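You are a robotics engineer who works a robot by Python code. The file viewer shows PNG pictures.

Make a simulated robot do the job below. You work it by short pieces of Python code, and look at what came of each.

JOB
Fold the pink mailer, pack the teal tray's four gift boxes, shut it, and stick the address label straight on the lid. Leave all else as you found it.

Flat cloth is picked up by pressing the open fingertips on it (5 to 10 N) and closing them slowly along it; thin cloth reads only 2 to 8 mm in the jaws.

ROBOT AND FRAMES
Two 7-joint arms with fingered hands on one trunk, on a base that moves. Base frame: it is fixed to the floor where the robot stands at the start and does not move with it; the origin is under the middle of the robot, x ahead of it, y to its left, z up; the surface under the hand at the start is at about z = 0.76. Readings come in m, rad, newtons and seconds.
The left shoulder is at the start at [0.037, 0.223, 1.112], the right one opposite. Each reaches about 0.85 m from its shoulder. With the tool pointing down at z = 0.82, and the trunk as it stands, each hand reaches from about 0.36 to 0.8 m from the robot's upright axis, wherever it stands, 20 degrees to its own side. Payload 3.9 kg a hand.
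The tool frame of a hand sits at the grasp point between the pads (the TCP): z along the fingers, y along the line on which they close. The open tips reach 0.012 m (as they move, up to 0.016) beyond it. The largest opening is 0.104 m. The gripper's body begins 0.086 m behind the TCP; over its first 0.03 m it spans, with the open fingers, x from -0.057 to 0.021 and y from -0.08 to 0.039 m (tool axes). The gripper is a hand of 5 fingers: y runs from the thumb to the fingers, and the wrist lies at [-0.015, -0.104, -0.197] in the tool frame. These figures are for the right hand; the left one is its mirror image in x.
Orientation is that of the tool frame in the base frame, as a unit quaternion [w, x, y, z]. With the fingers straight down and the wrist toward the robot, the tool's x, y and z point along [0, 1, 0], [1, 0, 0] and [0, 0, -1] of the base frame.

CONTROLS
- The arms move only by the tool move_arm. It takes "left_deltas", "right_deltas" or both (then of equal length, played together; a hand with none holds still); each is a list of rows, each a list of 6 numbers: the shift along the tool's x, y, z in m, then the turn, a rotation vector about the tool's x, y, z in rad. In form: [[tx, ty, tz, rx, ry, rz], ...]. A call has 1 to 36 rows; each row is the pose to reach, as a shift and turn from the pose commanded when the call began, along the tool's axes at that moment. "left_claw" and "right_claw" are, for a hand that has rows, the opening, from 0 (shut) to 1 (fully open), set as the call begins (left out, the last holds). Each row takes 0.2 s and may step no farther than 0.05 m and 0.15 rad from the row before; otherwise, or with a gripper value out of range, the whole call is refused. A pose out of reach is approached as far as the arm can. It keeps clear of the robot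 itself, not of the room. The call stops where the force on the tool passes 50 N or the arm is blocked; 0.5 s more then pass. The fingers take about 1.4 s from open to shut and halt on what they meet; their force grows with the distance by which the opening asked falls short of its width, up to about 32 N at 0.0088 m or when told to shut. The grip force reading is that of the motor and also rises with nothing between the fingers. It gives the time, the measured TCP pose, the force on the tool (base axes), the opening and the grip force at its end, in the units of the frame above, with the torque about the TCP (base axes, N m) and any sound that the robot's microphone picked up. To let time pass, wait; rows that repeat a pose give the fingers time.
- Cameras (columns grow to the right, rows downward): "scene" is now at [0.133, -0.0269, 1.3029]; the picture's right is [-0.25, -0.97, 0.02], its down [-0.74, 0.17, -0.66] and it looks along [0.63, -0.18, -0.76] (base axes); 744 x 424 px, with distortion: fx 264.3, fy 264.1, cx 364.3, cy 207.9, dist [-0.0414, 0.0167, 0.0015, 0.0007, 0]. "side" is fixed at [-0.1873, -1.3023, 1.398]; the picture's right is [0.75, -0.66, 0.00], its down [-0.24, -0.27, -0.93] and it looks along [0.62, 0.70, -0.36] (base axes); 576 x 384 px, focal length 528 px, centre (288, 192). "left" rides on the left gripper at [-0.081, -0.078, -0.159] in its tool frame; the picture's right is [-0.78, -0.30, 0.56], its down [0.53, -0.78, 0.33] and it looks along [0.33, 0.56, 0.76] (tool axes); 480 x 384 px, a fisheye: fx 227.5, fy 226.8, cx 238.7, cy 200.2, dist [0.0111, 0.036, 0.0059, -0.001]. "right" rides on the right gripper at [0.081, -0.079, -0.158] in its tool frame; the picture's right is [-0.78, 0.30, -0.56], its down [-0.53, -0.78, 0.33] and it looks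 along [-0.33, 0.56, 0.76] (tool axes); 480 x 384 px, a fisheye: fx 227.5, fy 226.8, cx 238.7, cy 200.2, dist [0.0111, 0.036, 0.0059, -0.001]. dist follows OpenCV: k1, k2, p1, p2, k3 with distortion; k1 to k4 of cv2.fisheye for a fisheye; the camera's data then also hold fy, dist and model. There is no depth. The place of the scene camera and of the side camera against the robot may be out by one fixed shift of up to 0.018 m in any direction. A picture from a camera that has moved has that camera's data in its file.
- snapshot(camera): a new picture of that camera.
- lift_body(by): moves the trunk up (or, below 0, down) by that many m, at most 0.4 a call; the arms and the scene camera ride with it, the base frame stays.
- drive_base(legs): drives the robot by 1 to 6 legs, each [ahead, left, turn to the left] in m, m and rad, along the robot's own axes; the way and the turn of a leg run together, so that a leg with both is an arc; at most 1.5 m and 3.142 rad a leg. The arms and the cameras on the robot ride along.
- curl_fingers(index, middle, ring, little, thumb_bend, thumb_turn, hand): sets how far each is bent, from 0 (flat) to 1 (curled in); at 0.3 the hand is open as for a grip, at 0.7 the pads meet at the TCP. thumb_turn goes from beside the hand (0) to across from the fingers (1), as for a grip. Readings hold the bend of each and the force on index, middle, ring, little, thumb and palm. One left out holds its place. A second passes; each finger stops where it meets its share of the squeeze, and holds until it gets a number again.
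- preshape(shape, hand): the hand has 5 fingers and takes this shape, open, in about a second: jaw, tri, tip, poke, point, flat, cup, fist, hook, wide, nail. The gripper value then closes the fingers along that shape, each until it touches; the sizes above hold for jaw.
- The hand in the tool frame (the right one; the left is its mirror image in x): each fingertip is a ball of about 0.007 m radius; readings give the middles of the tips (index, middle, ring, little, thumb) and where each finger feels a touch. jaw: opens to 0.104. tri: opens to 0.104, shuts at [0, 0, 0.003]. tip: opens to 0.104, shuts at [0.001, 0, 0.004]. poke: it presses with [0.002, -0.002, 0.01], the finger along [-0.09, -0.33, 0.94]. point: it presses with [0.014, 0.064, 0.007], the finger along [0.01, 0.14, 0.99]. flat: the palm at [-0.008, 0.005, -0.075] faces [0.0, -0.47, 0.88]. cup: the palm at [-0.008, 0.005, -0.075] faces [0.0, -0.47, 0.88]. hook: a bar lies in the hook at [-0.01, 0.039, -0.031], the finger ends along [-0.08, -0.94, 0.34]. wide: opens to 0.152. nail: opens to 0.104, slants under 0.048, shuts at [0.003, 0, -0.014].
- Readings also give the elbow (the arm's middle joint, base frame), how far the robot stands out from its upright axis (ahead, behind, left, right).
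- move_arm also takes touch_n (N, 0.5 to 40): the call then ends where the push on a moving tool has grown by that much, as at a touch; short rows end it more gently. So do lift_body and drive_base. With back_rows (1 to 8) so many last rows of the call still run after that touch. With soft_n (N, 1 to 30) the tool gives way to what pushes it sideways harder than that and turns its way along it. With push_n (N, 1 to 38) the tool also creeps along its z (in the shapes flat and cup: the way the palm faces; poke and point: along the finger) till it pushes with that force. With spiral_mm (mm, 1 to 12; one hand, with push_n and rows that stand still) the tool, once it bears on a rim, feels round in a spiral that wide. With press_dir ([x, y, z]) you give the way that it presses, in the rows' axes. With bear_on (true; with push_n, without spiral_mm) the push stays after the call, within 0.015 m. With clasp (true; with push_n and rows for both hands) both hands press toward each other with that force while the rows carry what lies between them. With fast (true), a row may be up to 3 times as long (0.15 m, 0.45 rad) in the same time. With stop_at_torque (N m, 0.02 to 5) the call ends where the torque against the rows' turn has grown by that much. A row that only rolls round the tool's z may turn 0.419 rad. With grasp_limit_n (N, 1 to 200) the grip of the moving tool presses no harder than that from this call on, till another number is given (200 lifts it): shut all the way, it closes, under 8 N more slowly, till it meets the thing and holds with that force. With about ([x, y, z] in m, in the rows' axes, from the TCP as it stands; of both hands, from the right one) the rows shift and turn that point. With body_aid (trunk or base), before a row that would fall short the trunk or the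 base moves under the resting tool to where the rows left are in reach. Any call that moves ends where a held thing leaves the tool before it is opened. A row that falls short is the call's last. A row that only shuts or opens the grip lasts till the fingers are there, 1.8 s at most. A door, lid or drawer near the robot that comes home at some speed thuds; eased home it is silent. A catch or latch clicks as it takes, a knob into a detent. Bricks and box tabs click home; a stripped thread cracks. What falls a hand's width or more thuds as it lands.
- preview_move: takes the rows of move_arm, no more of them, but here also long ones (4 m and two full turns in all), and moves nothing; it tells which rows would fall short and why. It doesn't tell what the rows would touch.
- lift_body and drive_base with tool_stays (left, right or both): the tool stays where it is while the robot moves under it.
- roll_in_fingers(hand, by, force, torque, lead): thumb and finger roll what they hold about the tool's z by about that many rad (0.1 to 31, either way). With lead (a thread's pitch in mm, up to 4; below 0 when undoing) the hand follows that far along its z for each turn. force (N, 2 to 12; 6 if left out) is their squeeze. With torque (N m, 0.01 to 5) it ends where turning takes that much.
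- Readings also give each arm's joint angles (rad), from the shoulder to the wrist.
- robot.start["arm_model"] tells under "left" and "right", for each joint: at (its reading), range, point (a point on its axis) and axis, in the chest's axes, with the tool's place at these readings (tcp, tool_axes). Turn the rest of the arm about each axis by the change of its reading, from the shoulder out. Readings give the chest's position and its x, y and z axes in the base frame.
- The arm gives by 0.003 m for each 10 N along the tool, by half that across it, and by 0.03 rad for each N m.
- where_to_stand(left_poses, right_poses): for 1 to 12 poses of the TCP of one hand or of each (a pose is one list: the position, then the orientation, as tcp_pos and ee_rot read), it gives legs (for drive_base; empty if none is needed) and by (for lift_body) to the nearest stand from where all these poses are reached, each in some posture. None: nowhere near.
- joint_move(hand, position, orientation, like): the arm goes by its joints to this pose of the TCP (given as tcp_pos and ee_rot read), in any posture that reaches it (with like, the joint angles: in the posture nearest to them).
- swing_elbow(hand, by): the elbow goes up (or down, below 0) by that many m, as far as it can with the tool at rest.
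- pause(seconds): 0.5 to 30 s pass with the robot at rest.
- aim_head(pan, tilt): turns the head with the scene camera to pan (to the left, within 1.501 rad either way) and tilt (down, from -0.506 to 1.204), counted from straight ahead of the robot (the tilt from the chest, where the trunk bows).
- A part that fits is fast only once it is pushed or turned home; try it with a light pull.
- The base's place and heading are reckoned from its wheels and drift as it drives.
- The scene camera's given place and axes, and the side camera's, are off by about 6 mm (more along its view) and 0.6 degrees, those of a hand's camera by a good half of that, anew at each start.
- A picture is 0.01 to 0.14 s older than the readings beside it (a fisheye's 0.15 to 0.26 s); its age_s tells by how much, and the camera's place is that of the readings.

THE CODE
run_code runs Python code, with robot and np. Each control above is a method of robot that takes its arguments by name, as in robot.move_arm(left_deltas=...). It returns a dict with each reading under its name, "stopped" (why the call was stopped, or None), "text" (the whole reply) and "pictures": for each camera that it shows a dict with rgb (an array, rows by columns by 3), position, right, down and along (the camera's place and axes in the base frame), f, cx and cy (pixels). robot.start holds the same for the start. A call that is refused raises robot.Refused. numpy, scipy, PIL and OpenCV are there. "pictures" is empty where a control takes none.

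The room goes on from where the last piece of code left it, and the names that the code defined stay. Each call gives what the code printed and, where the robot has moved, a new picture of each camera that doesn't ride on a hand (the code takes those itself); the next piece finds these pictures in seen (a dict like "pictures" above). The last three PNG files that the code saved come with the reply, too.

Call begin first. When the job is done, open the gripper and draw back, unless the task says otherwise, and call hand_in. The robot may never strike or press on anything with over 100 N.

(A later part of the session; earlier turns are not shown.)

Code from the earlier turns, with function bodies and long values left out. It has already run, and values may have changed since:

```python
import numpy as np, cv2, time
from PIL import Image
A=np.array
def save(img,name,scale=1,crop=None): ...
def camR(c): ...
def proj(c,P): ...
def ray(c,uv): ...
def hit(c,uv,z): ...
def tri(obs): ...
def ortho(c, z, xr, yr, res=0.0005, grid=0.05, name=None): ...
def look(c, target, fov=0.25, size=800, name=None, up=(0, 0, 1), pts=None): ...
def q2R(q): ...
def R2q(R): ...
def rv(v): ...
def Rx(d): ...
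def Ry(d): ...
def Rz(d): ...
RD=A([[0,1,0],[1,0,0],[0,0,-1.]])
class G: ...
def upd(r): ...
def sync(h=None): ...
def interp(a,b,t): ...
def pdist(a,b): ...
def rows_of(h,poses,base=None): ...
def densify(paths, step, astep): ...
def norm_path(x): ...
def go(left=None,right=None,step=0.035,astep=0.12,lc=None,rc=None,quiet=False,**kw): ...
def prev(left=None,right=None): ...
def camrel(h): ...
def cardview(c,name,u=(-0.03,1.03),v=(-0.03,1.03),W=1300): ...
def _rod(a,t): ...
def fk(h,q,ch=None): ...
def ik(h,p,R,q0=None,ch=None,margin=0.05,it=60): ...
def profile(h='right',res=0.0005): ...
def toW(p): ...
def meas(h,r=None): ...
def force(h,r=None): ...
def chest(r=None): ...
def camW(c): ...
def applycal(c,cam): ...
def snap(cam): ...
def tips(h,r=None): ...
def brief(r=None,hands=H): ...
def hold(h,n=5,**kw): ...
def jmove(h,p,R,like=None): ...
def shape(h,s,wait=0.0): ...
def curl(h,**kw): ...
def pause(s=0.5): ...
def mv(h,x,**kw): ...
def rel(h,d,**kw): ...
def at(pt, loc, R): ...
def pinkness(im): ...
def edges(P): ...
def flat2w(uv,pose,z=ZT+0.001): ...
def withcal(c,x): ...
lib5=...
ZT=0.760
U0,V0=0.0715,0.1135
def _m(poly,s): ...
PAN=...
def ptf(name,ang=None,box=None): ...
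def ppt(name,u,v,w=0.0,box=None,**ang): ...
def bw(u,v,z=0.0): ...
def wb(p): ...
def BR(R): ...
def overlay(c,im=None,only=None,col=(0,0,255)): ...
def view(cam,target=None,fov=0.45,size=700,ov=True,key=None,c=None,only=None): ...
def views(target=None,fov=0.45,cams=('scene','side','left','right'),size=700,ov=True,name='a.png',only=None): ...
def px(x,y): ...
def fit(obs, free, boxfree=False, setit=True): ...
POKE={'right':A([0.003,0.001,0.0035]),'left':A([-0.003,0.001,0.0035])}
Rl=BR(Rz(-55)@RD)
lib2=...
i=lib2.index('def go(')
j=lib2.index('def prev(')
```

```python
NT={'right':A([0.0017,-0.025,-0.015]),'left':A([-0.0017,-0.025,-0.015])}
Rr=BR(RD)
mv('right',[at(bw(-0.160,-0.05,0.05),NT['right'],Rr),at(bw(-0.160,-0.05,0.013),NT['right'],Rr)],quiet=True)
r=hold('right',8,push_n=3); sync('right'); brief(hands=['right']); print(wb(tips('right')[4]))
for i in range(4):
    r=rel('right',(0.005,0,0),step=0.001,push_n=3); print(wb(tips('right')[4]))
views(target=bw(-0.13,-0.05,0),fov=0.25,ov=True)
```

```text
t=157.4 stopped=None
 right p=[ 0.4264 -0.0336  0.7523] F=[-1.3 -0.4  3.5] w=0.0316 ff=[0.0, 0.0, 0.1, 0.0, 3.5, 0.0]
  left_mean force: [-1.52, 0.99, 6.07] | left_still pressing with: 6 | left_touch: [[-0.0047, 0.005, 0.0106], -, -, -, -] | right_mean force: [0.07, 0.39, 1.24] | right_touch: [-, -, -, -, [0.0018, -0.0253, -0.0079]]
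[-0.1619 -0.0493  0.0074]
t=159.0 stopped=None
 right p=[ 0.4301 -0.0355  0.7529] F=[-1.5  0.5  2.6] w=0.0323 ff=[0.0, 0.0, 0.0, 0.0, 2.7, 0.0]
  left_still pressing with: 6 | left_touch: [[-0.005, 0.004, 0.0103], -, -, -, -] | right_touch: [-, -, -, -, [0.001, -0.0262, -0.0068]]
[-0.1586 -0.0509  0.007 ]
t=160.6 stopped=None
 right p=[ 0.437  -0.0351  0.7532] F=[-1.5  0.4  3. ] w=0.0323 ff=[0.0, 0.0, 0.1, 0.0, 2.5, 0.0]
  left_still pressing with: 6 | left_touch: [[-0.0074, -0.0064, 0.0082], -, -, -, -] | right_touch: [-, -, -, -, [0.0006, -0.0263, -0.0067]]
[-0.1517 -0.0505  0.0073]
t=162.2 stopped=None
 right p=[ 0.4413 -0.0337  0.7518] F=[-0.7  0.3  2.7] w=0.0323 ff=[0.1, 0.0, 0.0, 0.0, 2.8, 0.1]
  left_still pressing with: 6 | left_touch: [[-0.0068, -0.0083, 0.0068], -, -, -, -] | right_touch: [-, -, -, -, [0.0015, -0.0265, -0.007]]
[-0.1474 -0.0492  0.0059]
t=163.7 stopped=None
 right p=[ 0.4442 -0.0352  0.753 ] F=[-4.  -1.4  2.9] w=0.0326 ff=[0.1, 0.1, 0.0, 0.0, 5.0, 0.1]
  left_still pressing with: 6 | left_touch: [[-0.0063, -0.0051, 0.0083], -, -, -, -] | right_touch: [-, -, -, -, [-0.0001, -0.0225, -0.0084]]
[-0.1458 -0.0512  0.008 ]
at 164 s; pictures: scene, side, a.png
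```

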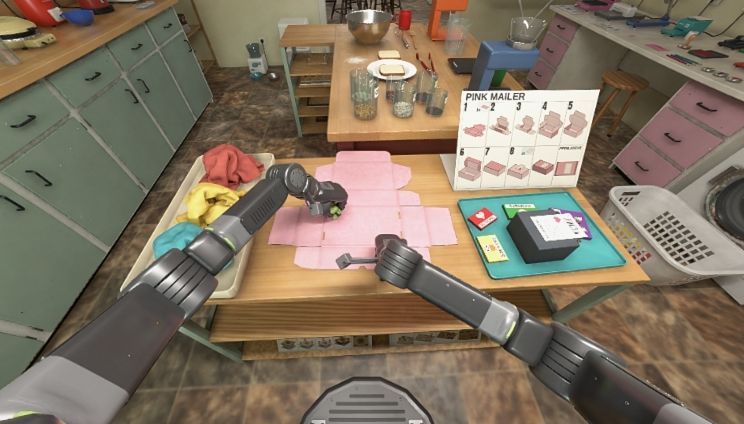

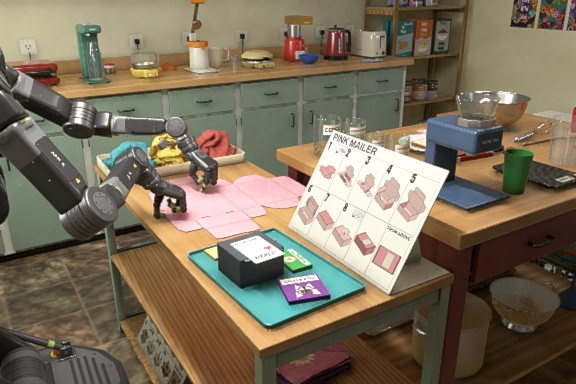

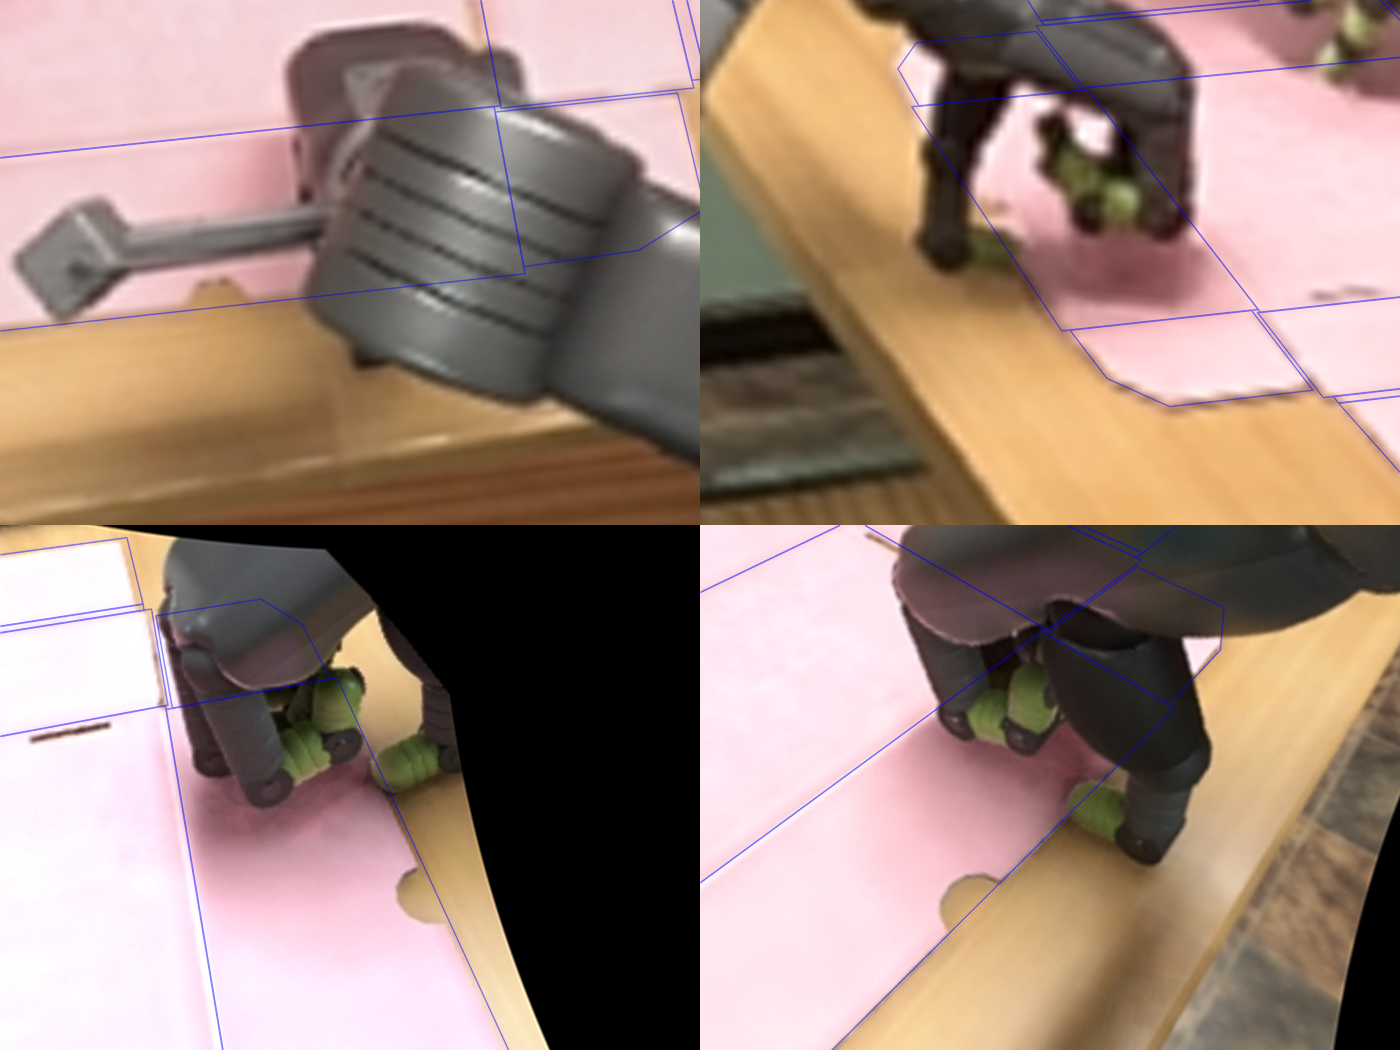

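```python
print(G.r['left_bend'],G.r['left_fingertips'][0],wb(tips('left')[0]),wb(meas('left')[0]))
r=rel('right',(0.002,0,0.006),step=0.001); print(wb(tips('right')[4]))
a=view('left',bw(-0.135,-0.05,0),0.12,700,False); b=view('right',bw(-0.135,-0.05,0),0.12,700,False)
r=rel('right',(0.001,0,0.007),step=0.001); print(wb(tips('right')[4]))
c=view('left',bw(-0.135,-0.05,0),0.12,700,True); d=view('right',bw(-0.135,-0.05,0),0.12,700,True)
save(np.vstack([np.hstack([a,b]),np.hstack([c,d])]),'a.png')
```

```text
[0.74, 0.93, 0.95, 0.96, 1.0, 1.0] [-0.0045, -0.006, -0.0002] [0.0239 0.0785 0.0116] [0.031  0.0762 0.0114]
t=165.7 stopped=None
 right p=[ 0.4479 -0.0355  0.7564] F=[-2.5 -0.1 -0.7] w=0.0336 ff=[0.0, 0.0, 0.1, 0.0, 1.9, 0.0]
  left_still pressing with: 6 | left_touch: [[-0.0076, -0.0066, 0.0076], -, -, -, -] | right_touch: [-, -, -, -, [-0.0019, -0.021, -0.0077]]
[-0.1423 -0.0521  0.0098]
t=167.8 stopped=None
 right p=[ 0.4499 -0.0329  0.7648] F=[ 0.9 -0.   0.2] w=0.0325 ff=[0.0, 0.0, 0.1, 0.0, 0.0, 0.1]
  left_still pressing with: 6 | left_touch: [[-0.007, -0.0053, 0.0084], -, -, -, -]
[-0.1388 -0.048   0.0201]
at 168 s; pictures: scene, side, a.png
```

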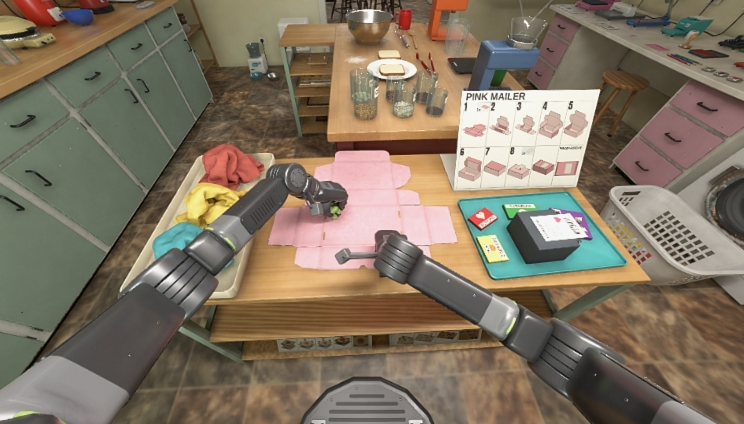

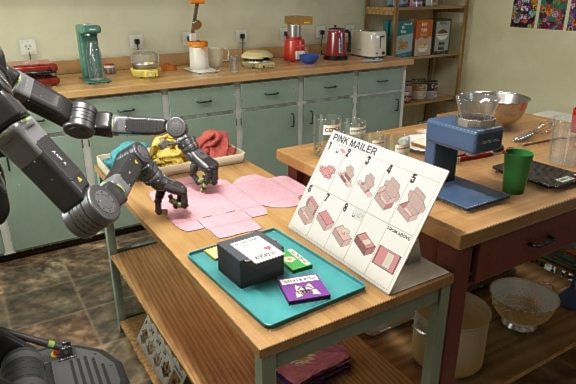

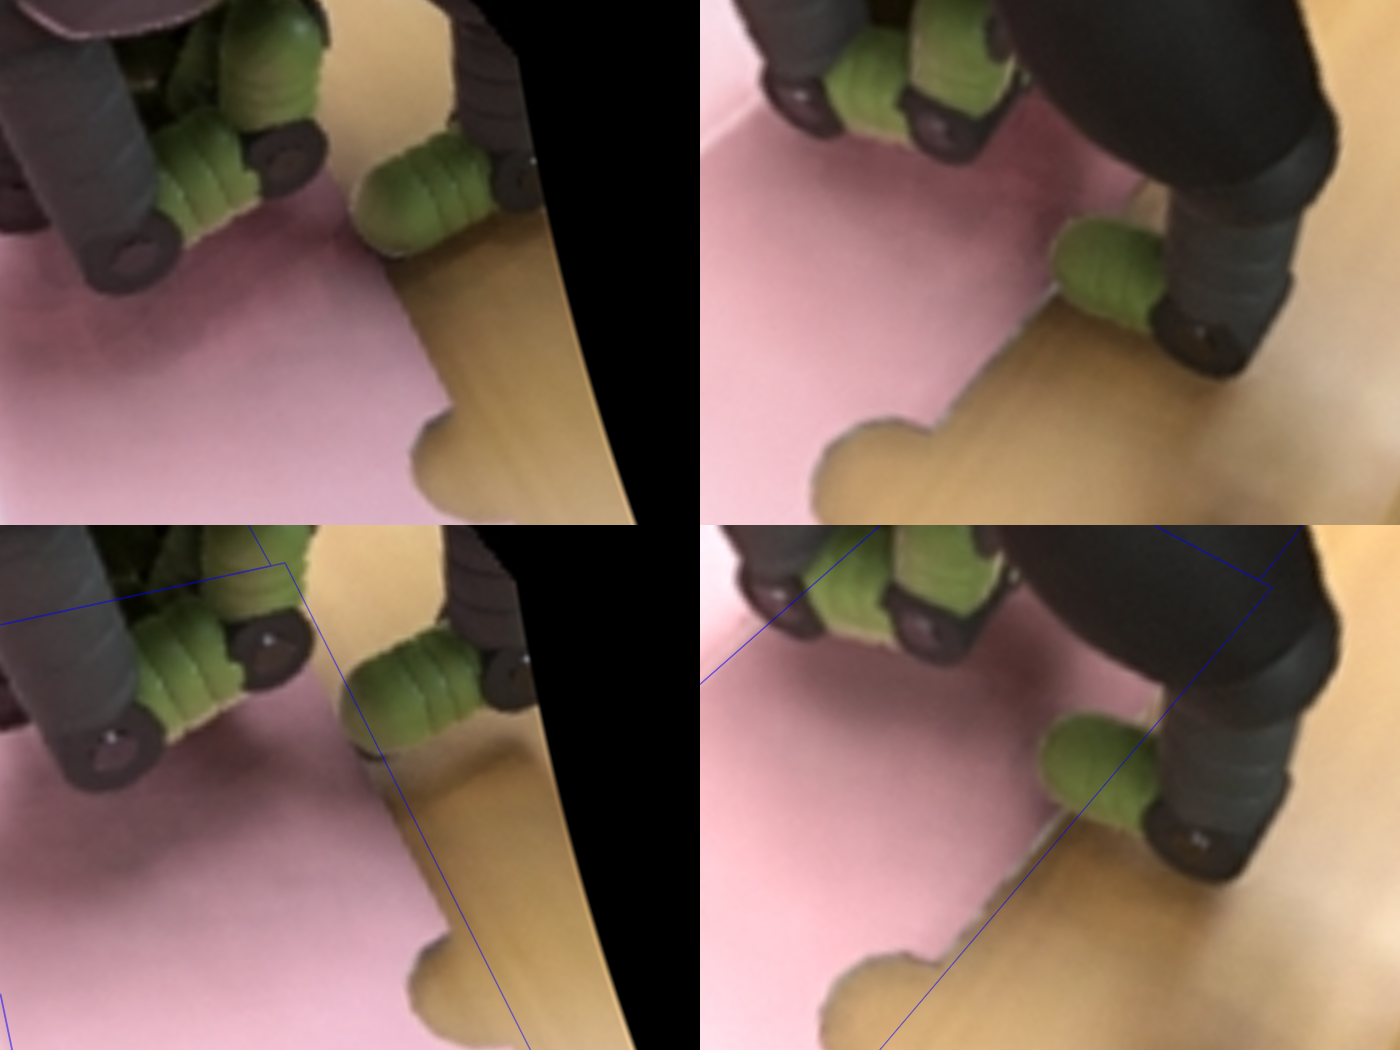

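```python
sync()
go(left=(G.cmd['left'][0]+A([0,0,0.08]),G.cmd['left'][1]),right=(G.cmd['right'][0]+A([-0.02,0,0.05]),G.cmd['right'][1]),quiet=True)
go(right=(A([0.45,-0.17,0.88]),Rz(25)@RD),left=(A([0.56,0.18,0.89]),Rz(-45)@RD),quiet=True)
shape('left','jaw'); hold('left',5,left_claw=0.8); print(G.r['left_fingertips'])
views(fov=0.6,target=bw(0.0,0,0))
```

```text
[[-0.0063, 0.0482, 0.0061], [0.0111, 0.0494, 0.0042], [0.027, 0.0493, -0.0002], [0.0419, 0.0501, -0.0148], [0.0001, -0.0489, 0.003]]
at 175 s; pictures: scene, side, a.png
```

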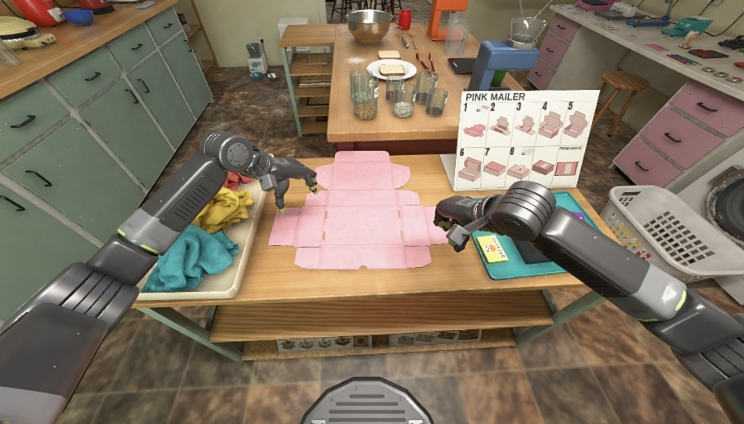

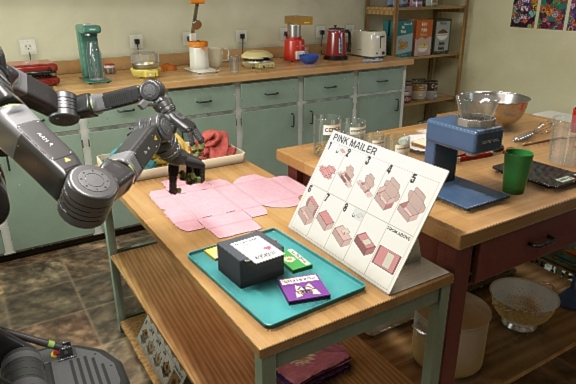

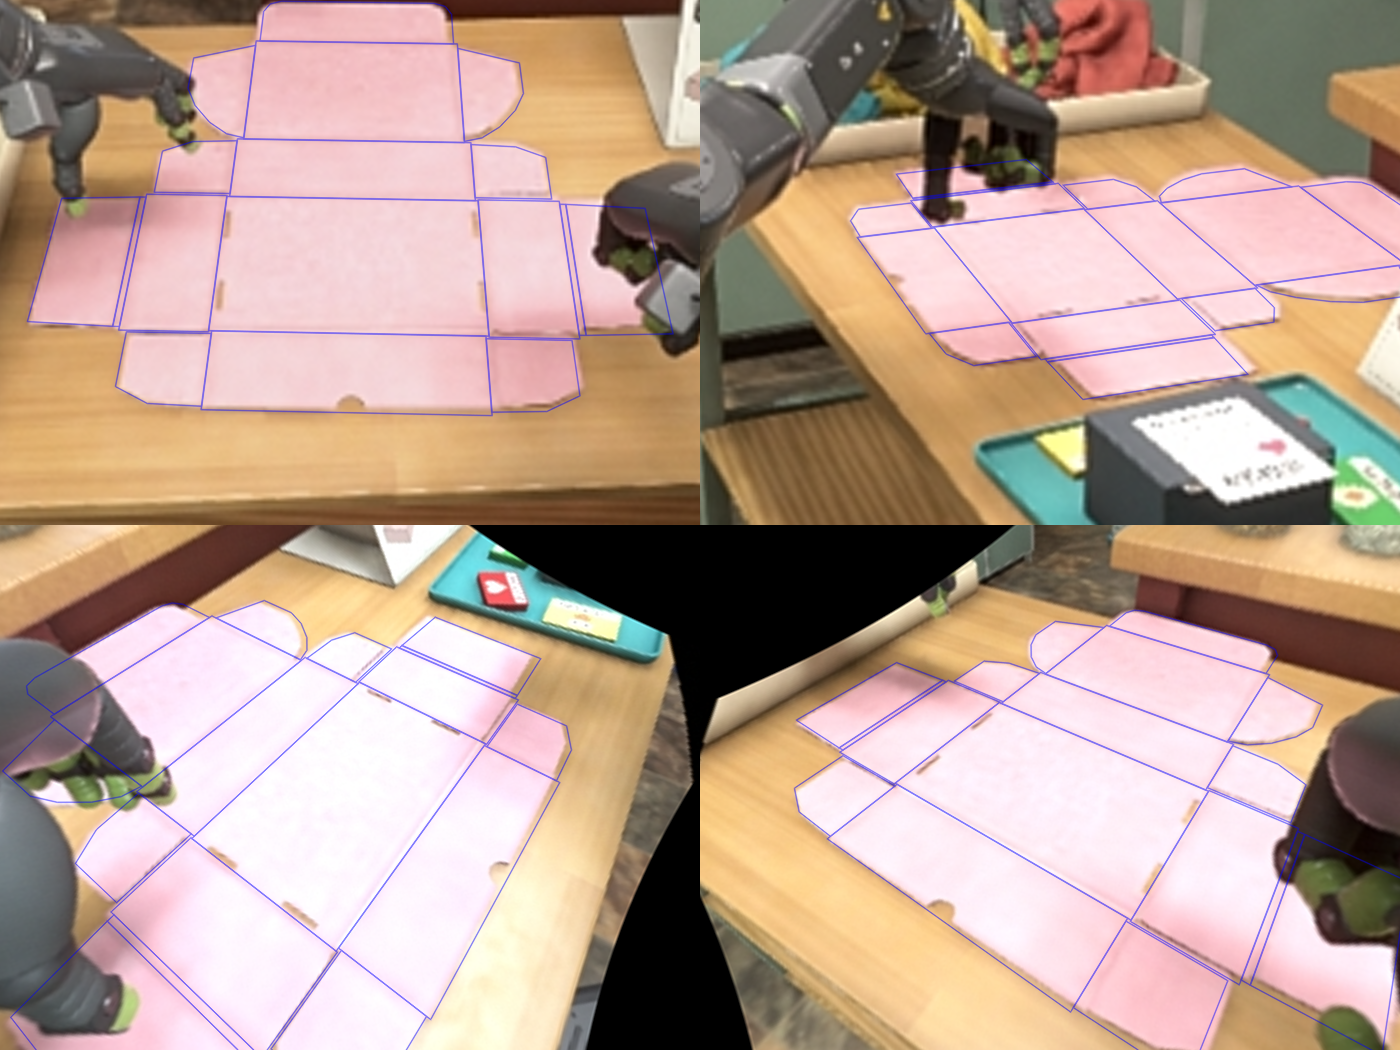

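```python
lib6 = r'''
from scipy.ndimage import map_coordinates
def slotfit(cams=('scene','left','right'),W=0.012,setit=True,cs=None):
    src=[];dst=[];wt=[]
    for c in (cs or [snap(k) for k in cams]):
        for su in (1,-1):
            for sv in (1,-1):
                us=np.arange(-0.015-W,0.015+W,0.0005); vs=np.arange(-W-0.004,W+0.004,0.0005); U,V=np.meshgrid(us,vs,indexing='ij')
                R,t=ptf('base'); P=np.stack([U+su*0.0378,V+sv*0.108,0*U],-1)@R.T+t; uv=proj(c,P)
                if uv.min()<1 or uv[...,0].max()>c['rgb'].shape[1]-2 or uv[...,1].max()>c['rgb'].shape[0]-2: continue
                im=cv2.remap(c['rgb'],uv[...,0].astype(np.float32),uv[...,1].astype(np.float32),cv2.INTER_CUBIC)[...,2].astype(np.float32)
                T=np.ones((72,20),np.float32); T[7:65,6:14]=0; T=cv2.GaussianBlur(T,(0,0),1.5)
                m=cv2.matchTemplate(im,T,cv2.TM_CCOEFF_NORMED); i,j=np.unravel_index(m.argmax(),m.shape)
                if m.max()<0.72: continue
                q=(P[i+35,j+9]+P[i+36,j+10])/2; src.append((su*0.0378,sv*0.108)); dst.append(q[:2]); wt.append(1.0)
    if len(src)<2: print('slotfit: too few',len(src)); return
    S,D=A(src),A(dst); ms,md=S.mean(0),D.mean(0); a=S-ms; b=D-md
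    th=np.arctan2((a[:,0]*b[:,1]-a[:,1]*b[:,0]).sum(),(a*b).sum()) if np.abs(a).max()>0.01 else G.box[2]
    R=rv([0,0,th])[:2,:2]; t=md-R@ms; res=np.linalg.norm(S@R.T+t-D,axis=1)
    print('slotfit n=%d box=%s yaw=%.1f res=%s'%(len(S),t,np.degrees(th),np.round(res*1000,1)))
    if setit: G.box=A([t[0],t[1],th])
POKE={'right':A([0.003,0.001,0.0035]),'left':A([-0.003,0.001,0.0035])}
NT={'right':A([0.0017,-0.025,-0.015]),'left':A([-0.0017,-0.025,-0.015])}
'''
open('/workdir/runs/start0/lib6.py','w').write(lib6); exec(lib6)
slotfit()
Rl=BR(Rz(-65)@RD)
mv('left',[(bw(0.035,0.05,0.06),Rl),(bw(0.035,0.05,0.017),Rl)],quiet=True)
r=hold('left',8,push_n=12,bear_on=True); sync('left'); brief(hands=['left']); print(wb(tips('left')))
Rr=BR(Rz(10)@RD)
mv('right',[at(bw(-0.155,-0.06,0.06),NT['right'],Rr),at(bw(-0.155,-0.06,0.011),NT['right'],Rr)],quiet=True)
r=hold('right',6,push_n=2); sync('right'); print(wb(tips('right')[4]))
r=rel('right',(0.015,0,0),step=0.001,touch_n=2.5); print(wb(tips('right')[4]))
```

```text
slotfit n=12 box=[0.5667 0.0165] yaw=0.8 res=[2.4 2.3 1.6 2.  3.5 0.9 2.8 1.2 1.5 2.  2.  3. ]
t=178.2 stopped=None
 left p=[0.6    0.0651 0.7744] F=[-2.6  1.7 11.1] w=0.0826 ff=[0.1, 8.8, 0.0, 0.0, 3.0, 0.1]
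  left_mean force: [-1.81, 1.78, 10.39] | left_still pressing with: 12 | left_touch: [-, [0.0095, 0.0493, 0.0113], -, -, [-0.0034, -0.0545, 0.0104]] | right_mean force: [-0.03, 0.42, 0.08]
[[0.0485 0.002  0.0105]
 [0.0646 0.0077 0.012 ]
 [0.079  0.0146 0.0143]
 [0.0928 0.0203 0.0299]
 [0.0145 0.0925 0.0118]]
[-0.1531 -0.0598  0.0077]
t=183.4 stopped=stopped in row 3 (right hand): the force on the tool changed by as much as was asked; the commanded pose now lies on the row's line, as far along as the tool got
 right p=[ 0.4401 -0.0433  0.7523] F=[-0.5 -0.2  2.3] w=0.0323 ff=[0.1, 0.0, 0.0, 0.1, 2.5, 0.0]
  left_still pressing with: 12 | left_touch: [-, [0.0092, 0.0458, 0.0103], -, -, [-0.0036, -0.0522, 0.0108]] | right_touch: [-, -, -, -, [0.0016, -0.0266, -0.0063]] | stopped in row 3 (right hand): the force on the tool changed by as much as was asked; the commanded pose now lies on the row's line, as far along as the tool got
[-0.1525 -0.0599  0.0077]
at 183 s; pictures: scene, side
```

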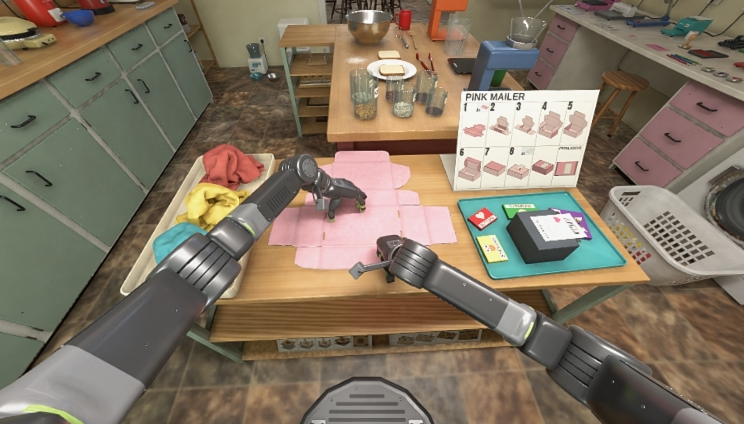

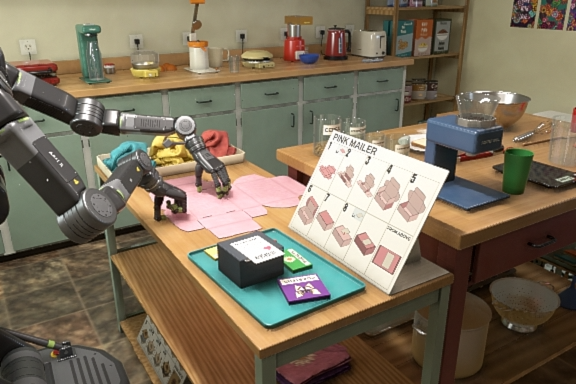

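```python
for i in range(4):
    r=rel('right',(0.003,0,0),step=0.001,push_n=3,quiet=True); print(wb(tips('right')[4]),force('right'),r['right_finger forces'][4],r['right_touch'][4])
    if r['right_touch'][4] is not None and r['right_touch'][4][1]>-0.0235 and force('right')[0]<-3.2: break
r=rel('right',(0,0,0.012),step=0.0012,push_n=4,press_dir=[0.17,0.98,0]); print(wb(tips('right')[4]))
views(target=bw(-0.135,-0.05,0.01),fov=0.16,ov=True,cams=('side','right'))
```

```text
[-0.1506 -0.0612  0.0086] [-0.4206  0.5226  3.6   ] 2.9 [0.0009, -0.026, -0.0084]
[-0.1476 -0.0605  0.0075] [-2.2263 -0.5862  2.3   ] 2.8 [0.0013, -0.0266, -0.0059]
[-0.1466 -0.0628  0.0072] [-2.8423 -0.106   3.7   ] 5.0 [0.0003, -0.0234, -0.0092]
[-0.1439 -0.0618  0.0072] [-5.1791 -1.1256  3.    ] 9.9 [0.0012, -0.0204, -0.0094]
t=189.4 stopped=None
 right p=[ 0.4511 -0.0446  0.7611] F=[-2.4 -0.4 -1.3] w=0.0340 ff=[0.0, 0.0, 0.0, 0.0, 5.8, 0.0]
  left_still pressing with: 12 | left_touch: [-, [0.0073, 0.0466, 0.0105], -, -, [-0.0034, -0.0529, 0.0118]] | right_touch: [-, -, -, -, [0.0003, -0.0208, -0.0077]]
[-0.1434 -0.0624  0.0144]
at 189 s; pictures: scene, side, a.png
```

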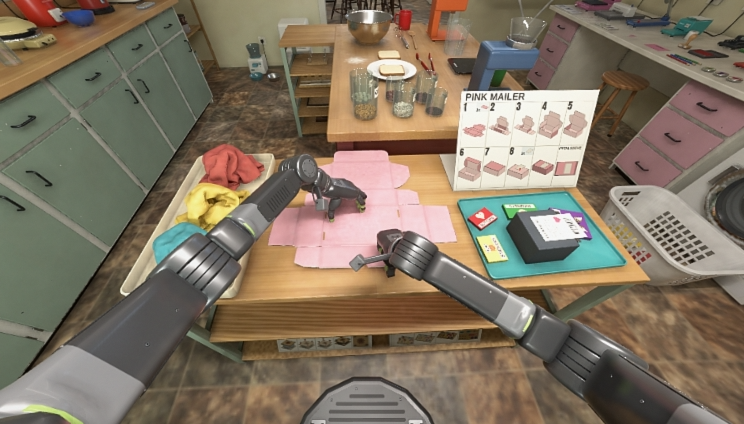

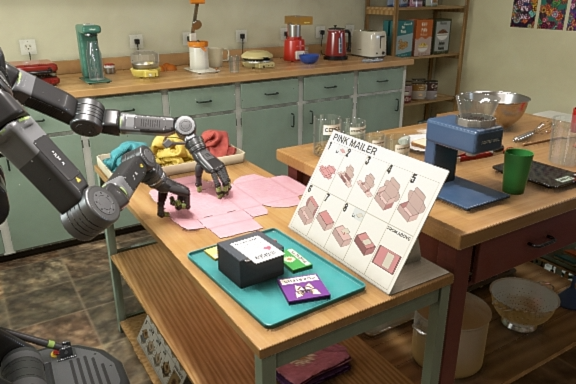

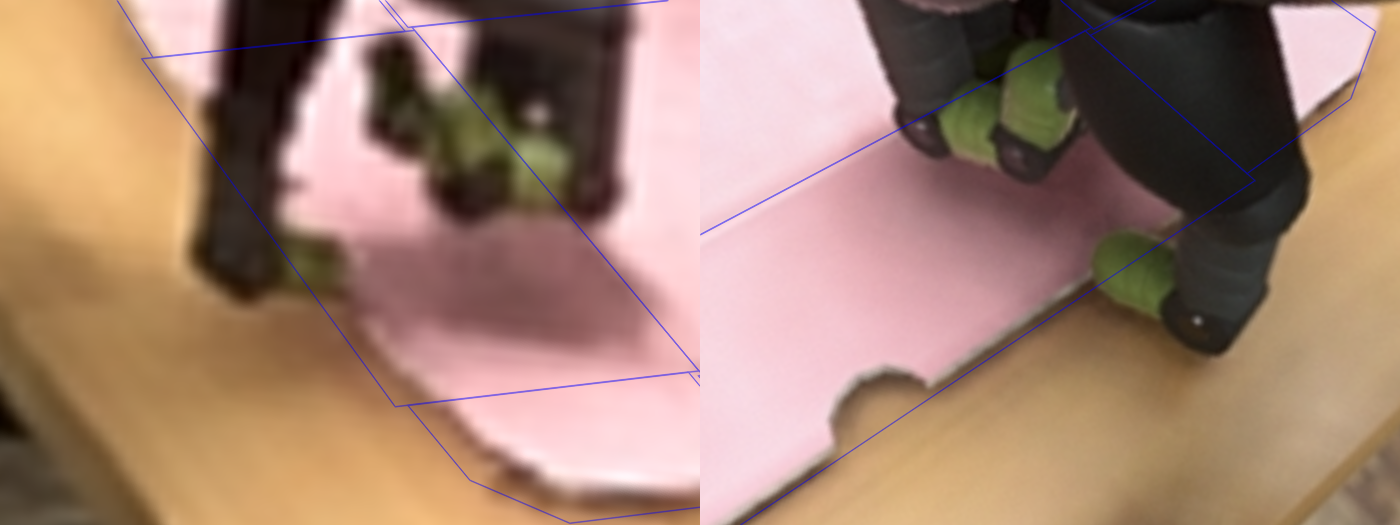

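```python
def arcstep(h,out,th,dth,Rad=0.072,N=3.5,step=0.002):
    # out: horizontal outward unit vector (world) of the panel; th: present angle
    out=A(out,float); z=A([0,0,1.]); e=lambda t: out*np.cos(np.radians(t))+z*np.sin(np.radians(t))
    d=(e(th+dth)-e(th))*Rad; pd=-e(th+dth/2); R=G.cmd[h][1]
    return rel(h,d,step=step,push_n=N,press_dir=[float(v) for v in R.T@pd],quiet=True)
out=BR(np.eye(3))@A([-1,0,0.])
for i in range(4):
    t=wb(tips('right')[4]); th=np.degrees(np.arctan2(t[2]-0.006,-(t[0]+U0)))
    r=arcstep('right',out,th,10)
    t=wb(tips('right')[4]); print(round(th),t,np.hypot(t[2],t[0]+U0),force('right'),r['right_finger forces'],r['right_touch'][4])
    if r['right_finger forces'][4]<1: break
G.ang['F']=45
views(target=bw(-0.1,-0.03,0.03),fov=0.3,ov=True)
```

```text
7 [-0.1408 -0.0616  0.0262] 0.07408457983204109 [-3.4754 -0.96   -3.6   ] [0.1, 0.0, 0.0, 0.0, 5.5, 0.0] [0.0, -0.0222, -0.0058]
16 [-0.1349 -0.0622  0.0376] 0.07366675925230447 [-3.3055 -1.7417 -3.4   ] [0.0, 0.1, 0.1, 0.1, 6.1, 0.0] [-0.0006, -0.0227, -0.0053]
26 [-0.1273 -0.0617  0.0468] 0.07278560561142444 [-3.6327 -2.1198 -2.5   ] [0.1, 0.0, 0.0, 0.0, 5.3, 0.0] [-0.0022, -0.0213, -0.0058]
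36 [-0.116  -0.0626  0.056 ] 0.07152866502339598 [-3.4372 -2.0774 -2.2   ] [0.0, 0.0, 0.0, 0.0, 6.1, 0.0] [-0.0021, -0.0216, -0.0071]
at 197 s; pictures: scene, side, a.png
```

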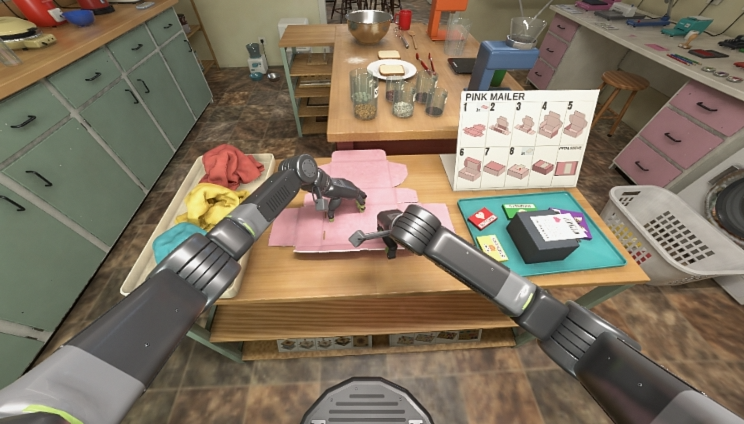

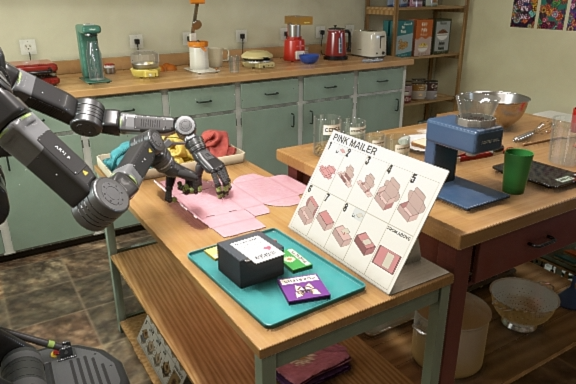

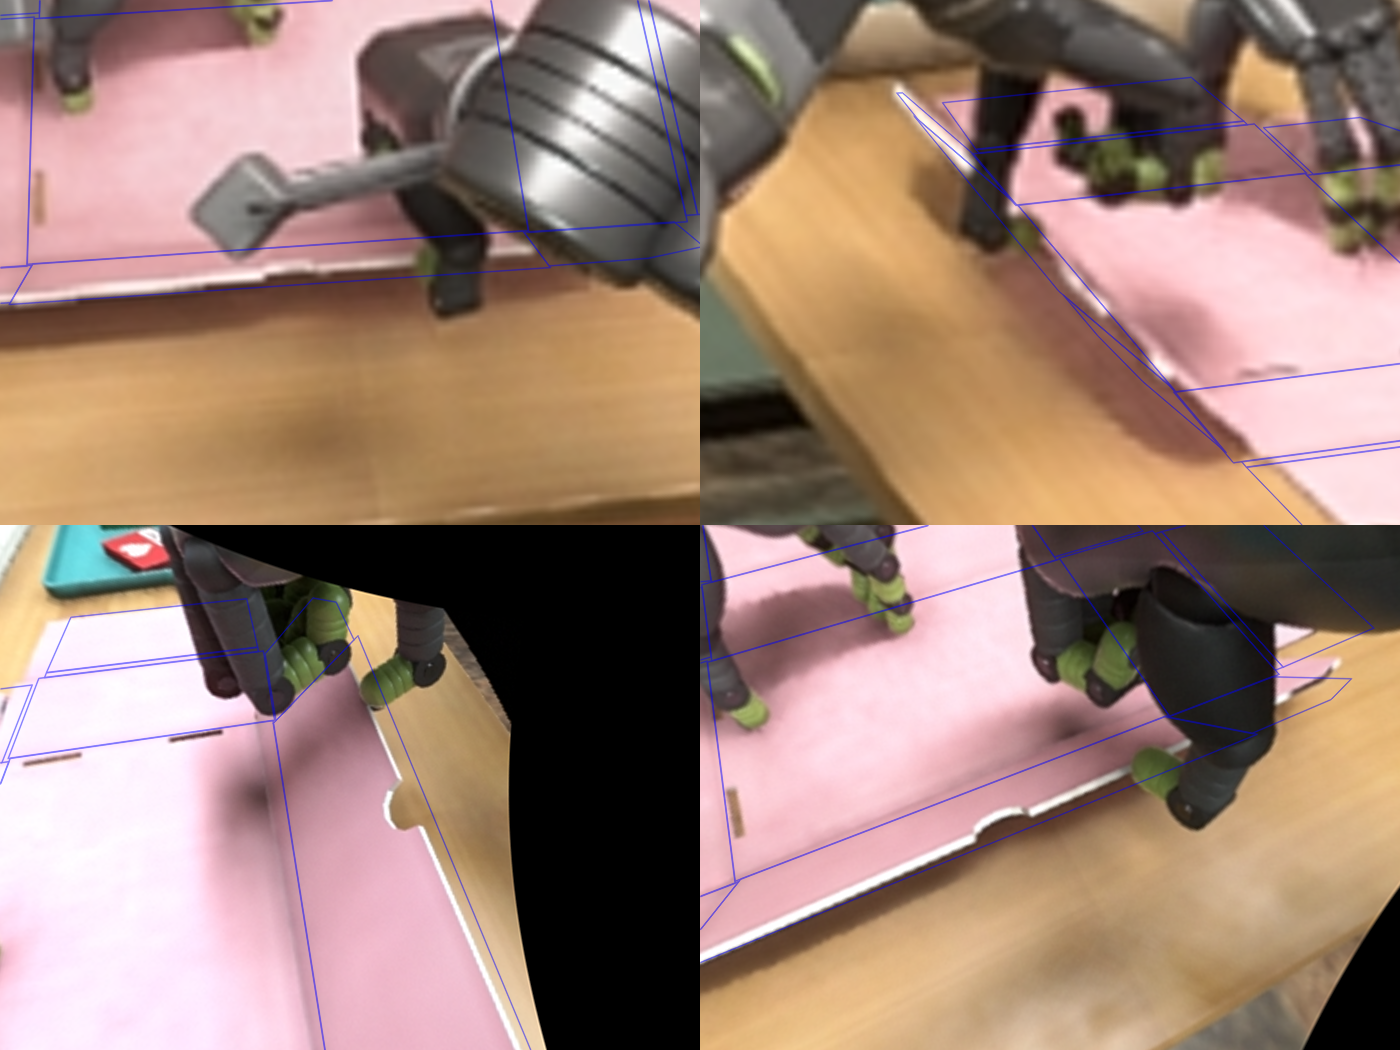

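```python
r=rel('right',(-0.022,0,-0.004),step=0.003); pause(1.0)
slotfit()
G.ang['F']=30
views(target=bw(-0.1,-0.03,0.03),fov=0.4,ov=True)
```

```text
t=199.3 stopped=None
 right p=[ 0.4555 -0.0425  0.8008] F=[-0.1  0.1  0. ] w=0.0326 ff=[0.0, 0.0, 0.0, 0.0, 0.1, 0.0]
  left_still pressing with: 12 | left_touch: [-, [0.008, 0.0485, 0.0106], -, -, [-0.0015, -0.053, 0.0107]]
slotfit n=8 box=[0.5721 0.0184] yaw=2.4 res=[1.1 2.8 1.3 2.7 2.3 2.  2.1 1.6]
at 200 s; pictures: scene, side, a.png
```

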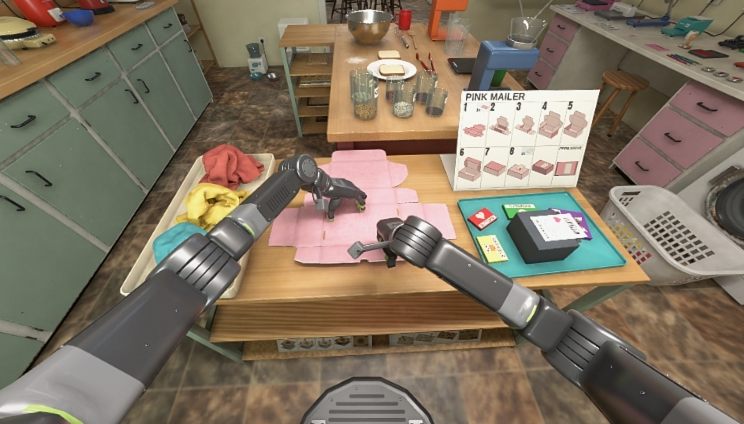

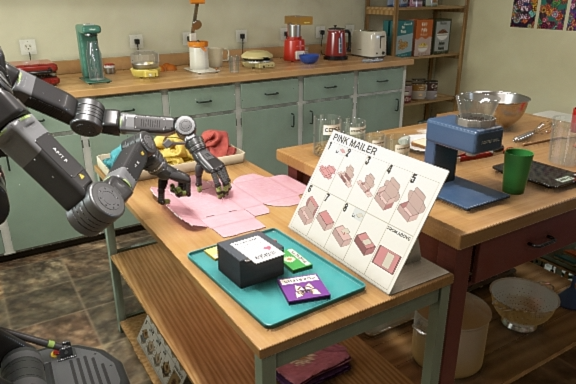

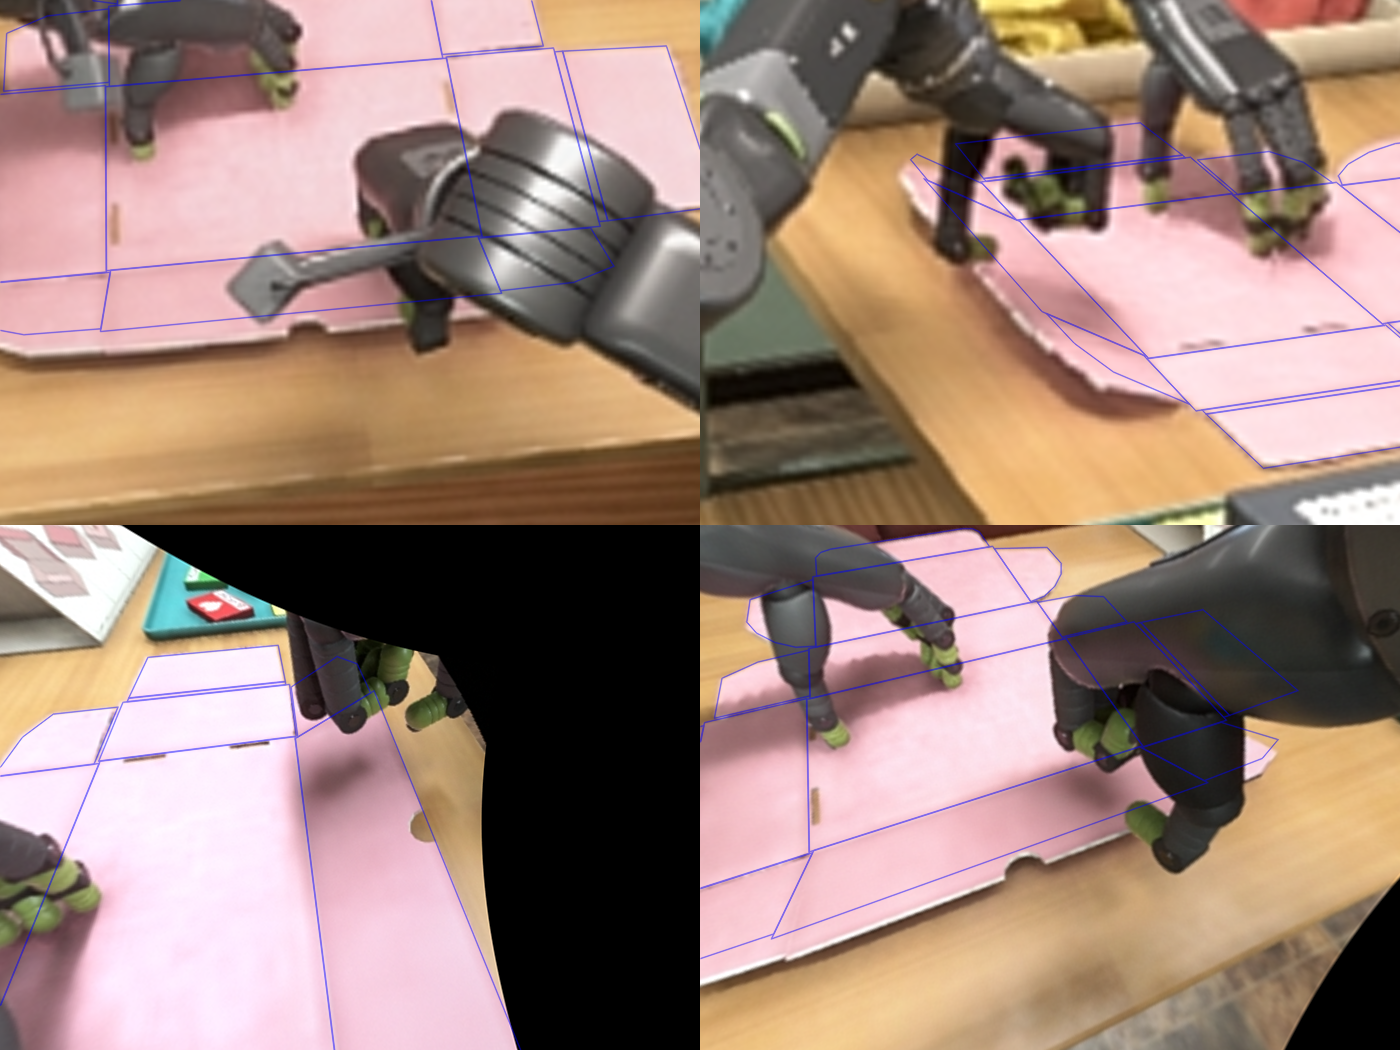

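```python
fit([('F',-0.133,0,308,323),('F',-0.133,0,1022,856)],['F'])
def facept(name,r,s,th,off=0.009):
    # point off the outer face of a panel; r from the hinge, s along it
    par,hp,d,poly=PAN[name]
    u,v=(hp[0]+d[0]*r,s) if d[0] else (s,hp[1]+d[1]*r)
    return ppt(name,u,v,-off,**{name:th})
Rr=BR(Rz(10)@RD)
mv('right',[at(bw(-0.165,-0.07,0.04),NT['right'],Rr),at(bw(-0.160,-0.07,0.0105),NT['right'],Rr),at(bw(-0.137,-0.07,0.0105),NT['right'],Rr)],step=0.008)
for ths in ([25,35,45],[55,65,75],[85,95],[105,112],[120]):
    r=mv('right',[at(facept('F',0.060,-0.07,t),NT['right'],Rr) for t in ths],step=0.004,quiet=True); pause(0.5)
    print(ths[-1],wb(tips('right')[4]),G.r['right_mean force'],G.r['right_finger forces'],G.r['right_touch'][4])
G.ang['F']=120
views(target=bw(-0.06,-0.03,0.03),fov=0.4,ov=True)
```

```text
fit {'F': np.float64(17.8)} [0.5721 0.0184 0.0424] res [-5.  -1.1 -3.6  2.5]
t=203.0 stopped=None
 right p=[ 0.4638 -0.0513  0.7585] F=[ 0.2  0.1 -0.5] w=0.0326 ff=[0.0, 0.0, 0.0, 0.0, 0.1, 0.0]
  left_still pressing with: 12 | left_touch: [-, [0.0085, 0.0477, 0.0111], -, -, [-0.0015, -0.0526, 0.0105]]
45 [-0.1224 -0.0694  0.038 ] [-1.36, 0.66, -3.98] [0.0, 0.0, 0.0, 0.1, 3.4, 0.0] [0.0021, -0.0219, -0.0193]
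75 [-0.0985 -0.0698  0.0564] [-3.7, -1.2, -2.92] [0.0, 0.1, 0.1, 0.0, 4.0, 0.0] [0.001, -0.02, -0.0166]
95 [-0.0781 -0.07    0.0623] [-3.8, -0.37, -1.99] [0.1, 0.0, 0.0, 0.0, 3.7, 0.0] [0.0007, -0.0211, -0.0138]
112 [-0.0612 -0.0696  0.0625] [-4.03, 0.53, -0.31] [0.1, 0.0, 0.0, 0.0, 3.8, 0.0] [-0.0008, -0.021, -0.0061]
120 [-0.0516 -0.0683  0.0605] [-4.31, 0.4, -0.03] [0.0, 0.0, 0.1, 0.0, 3.9, 0.0] [-0.0005, -0.0204, -0.0061]
at 214 s; pictures: scene, side, a.png
```

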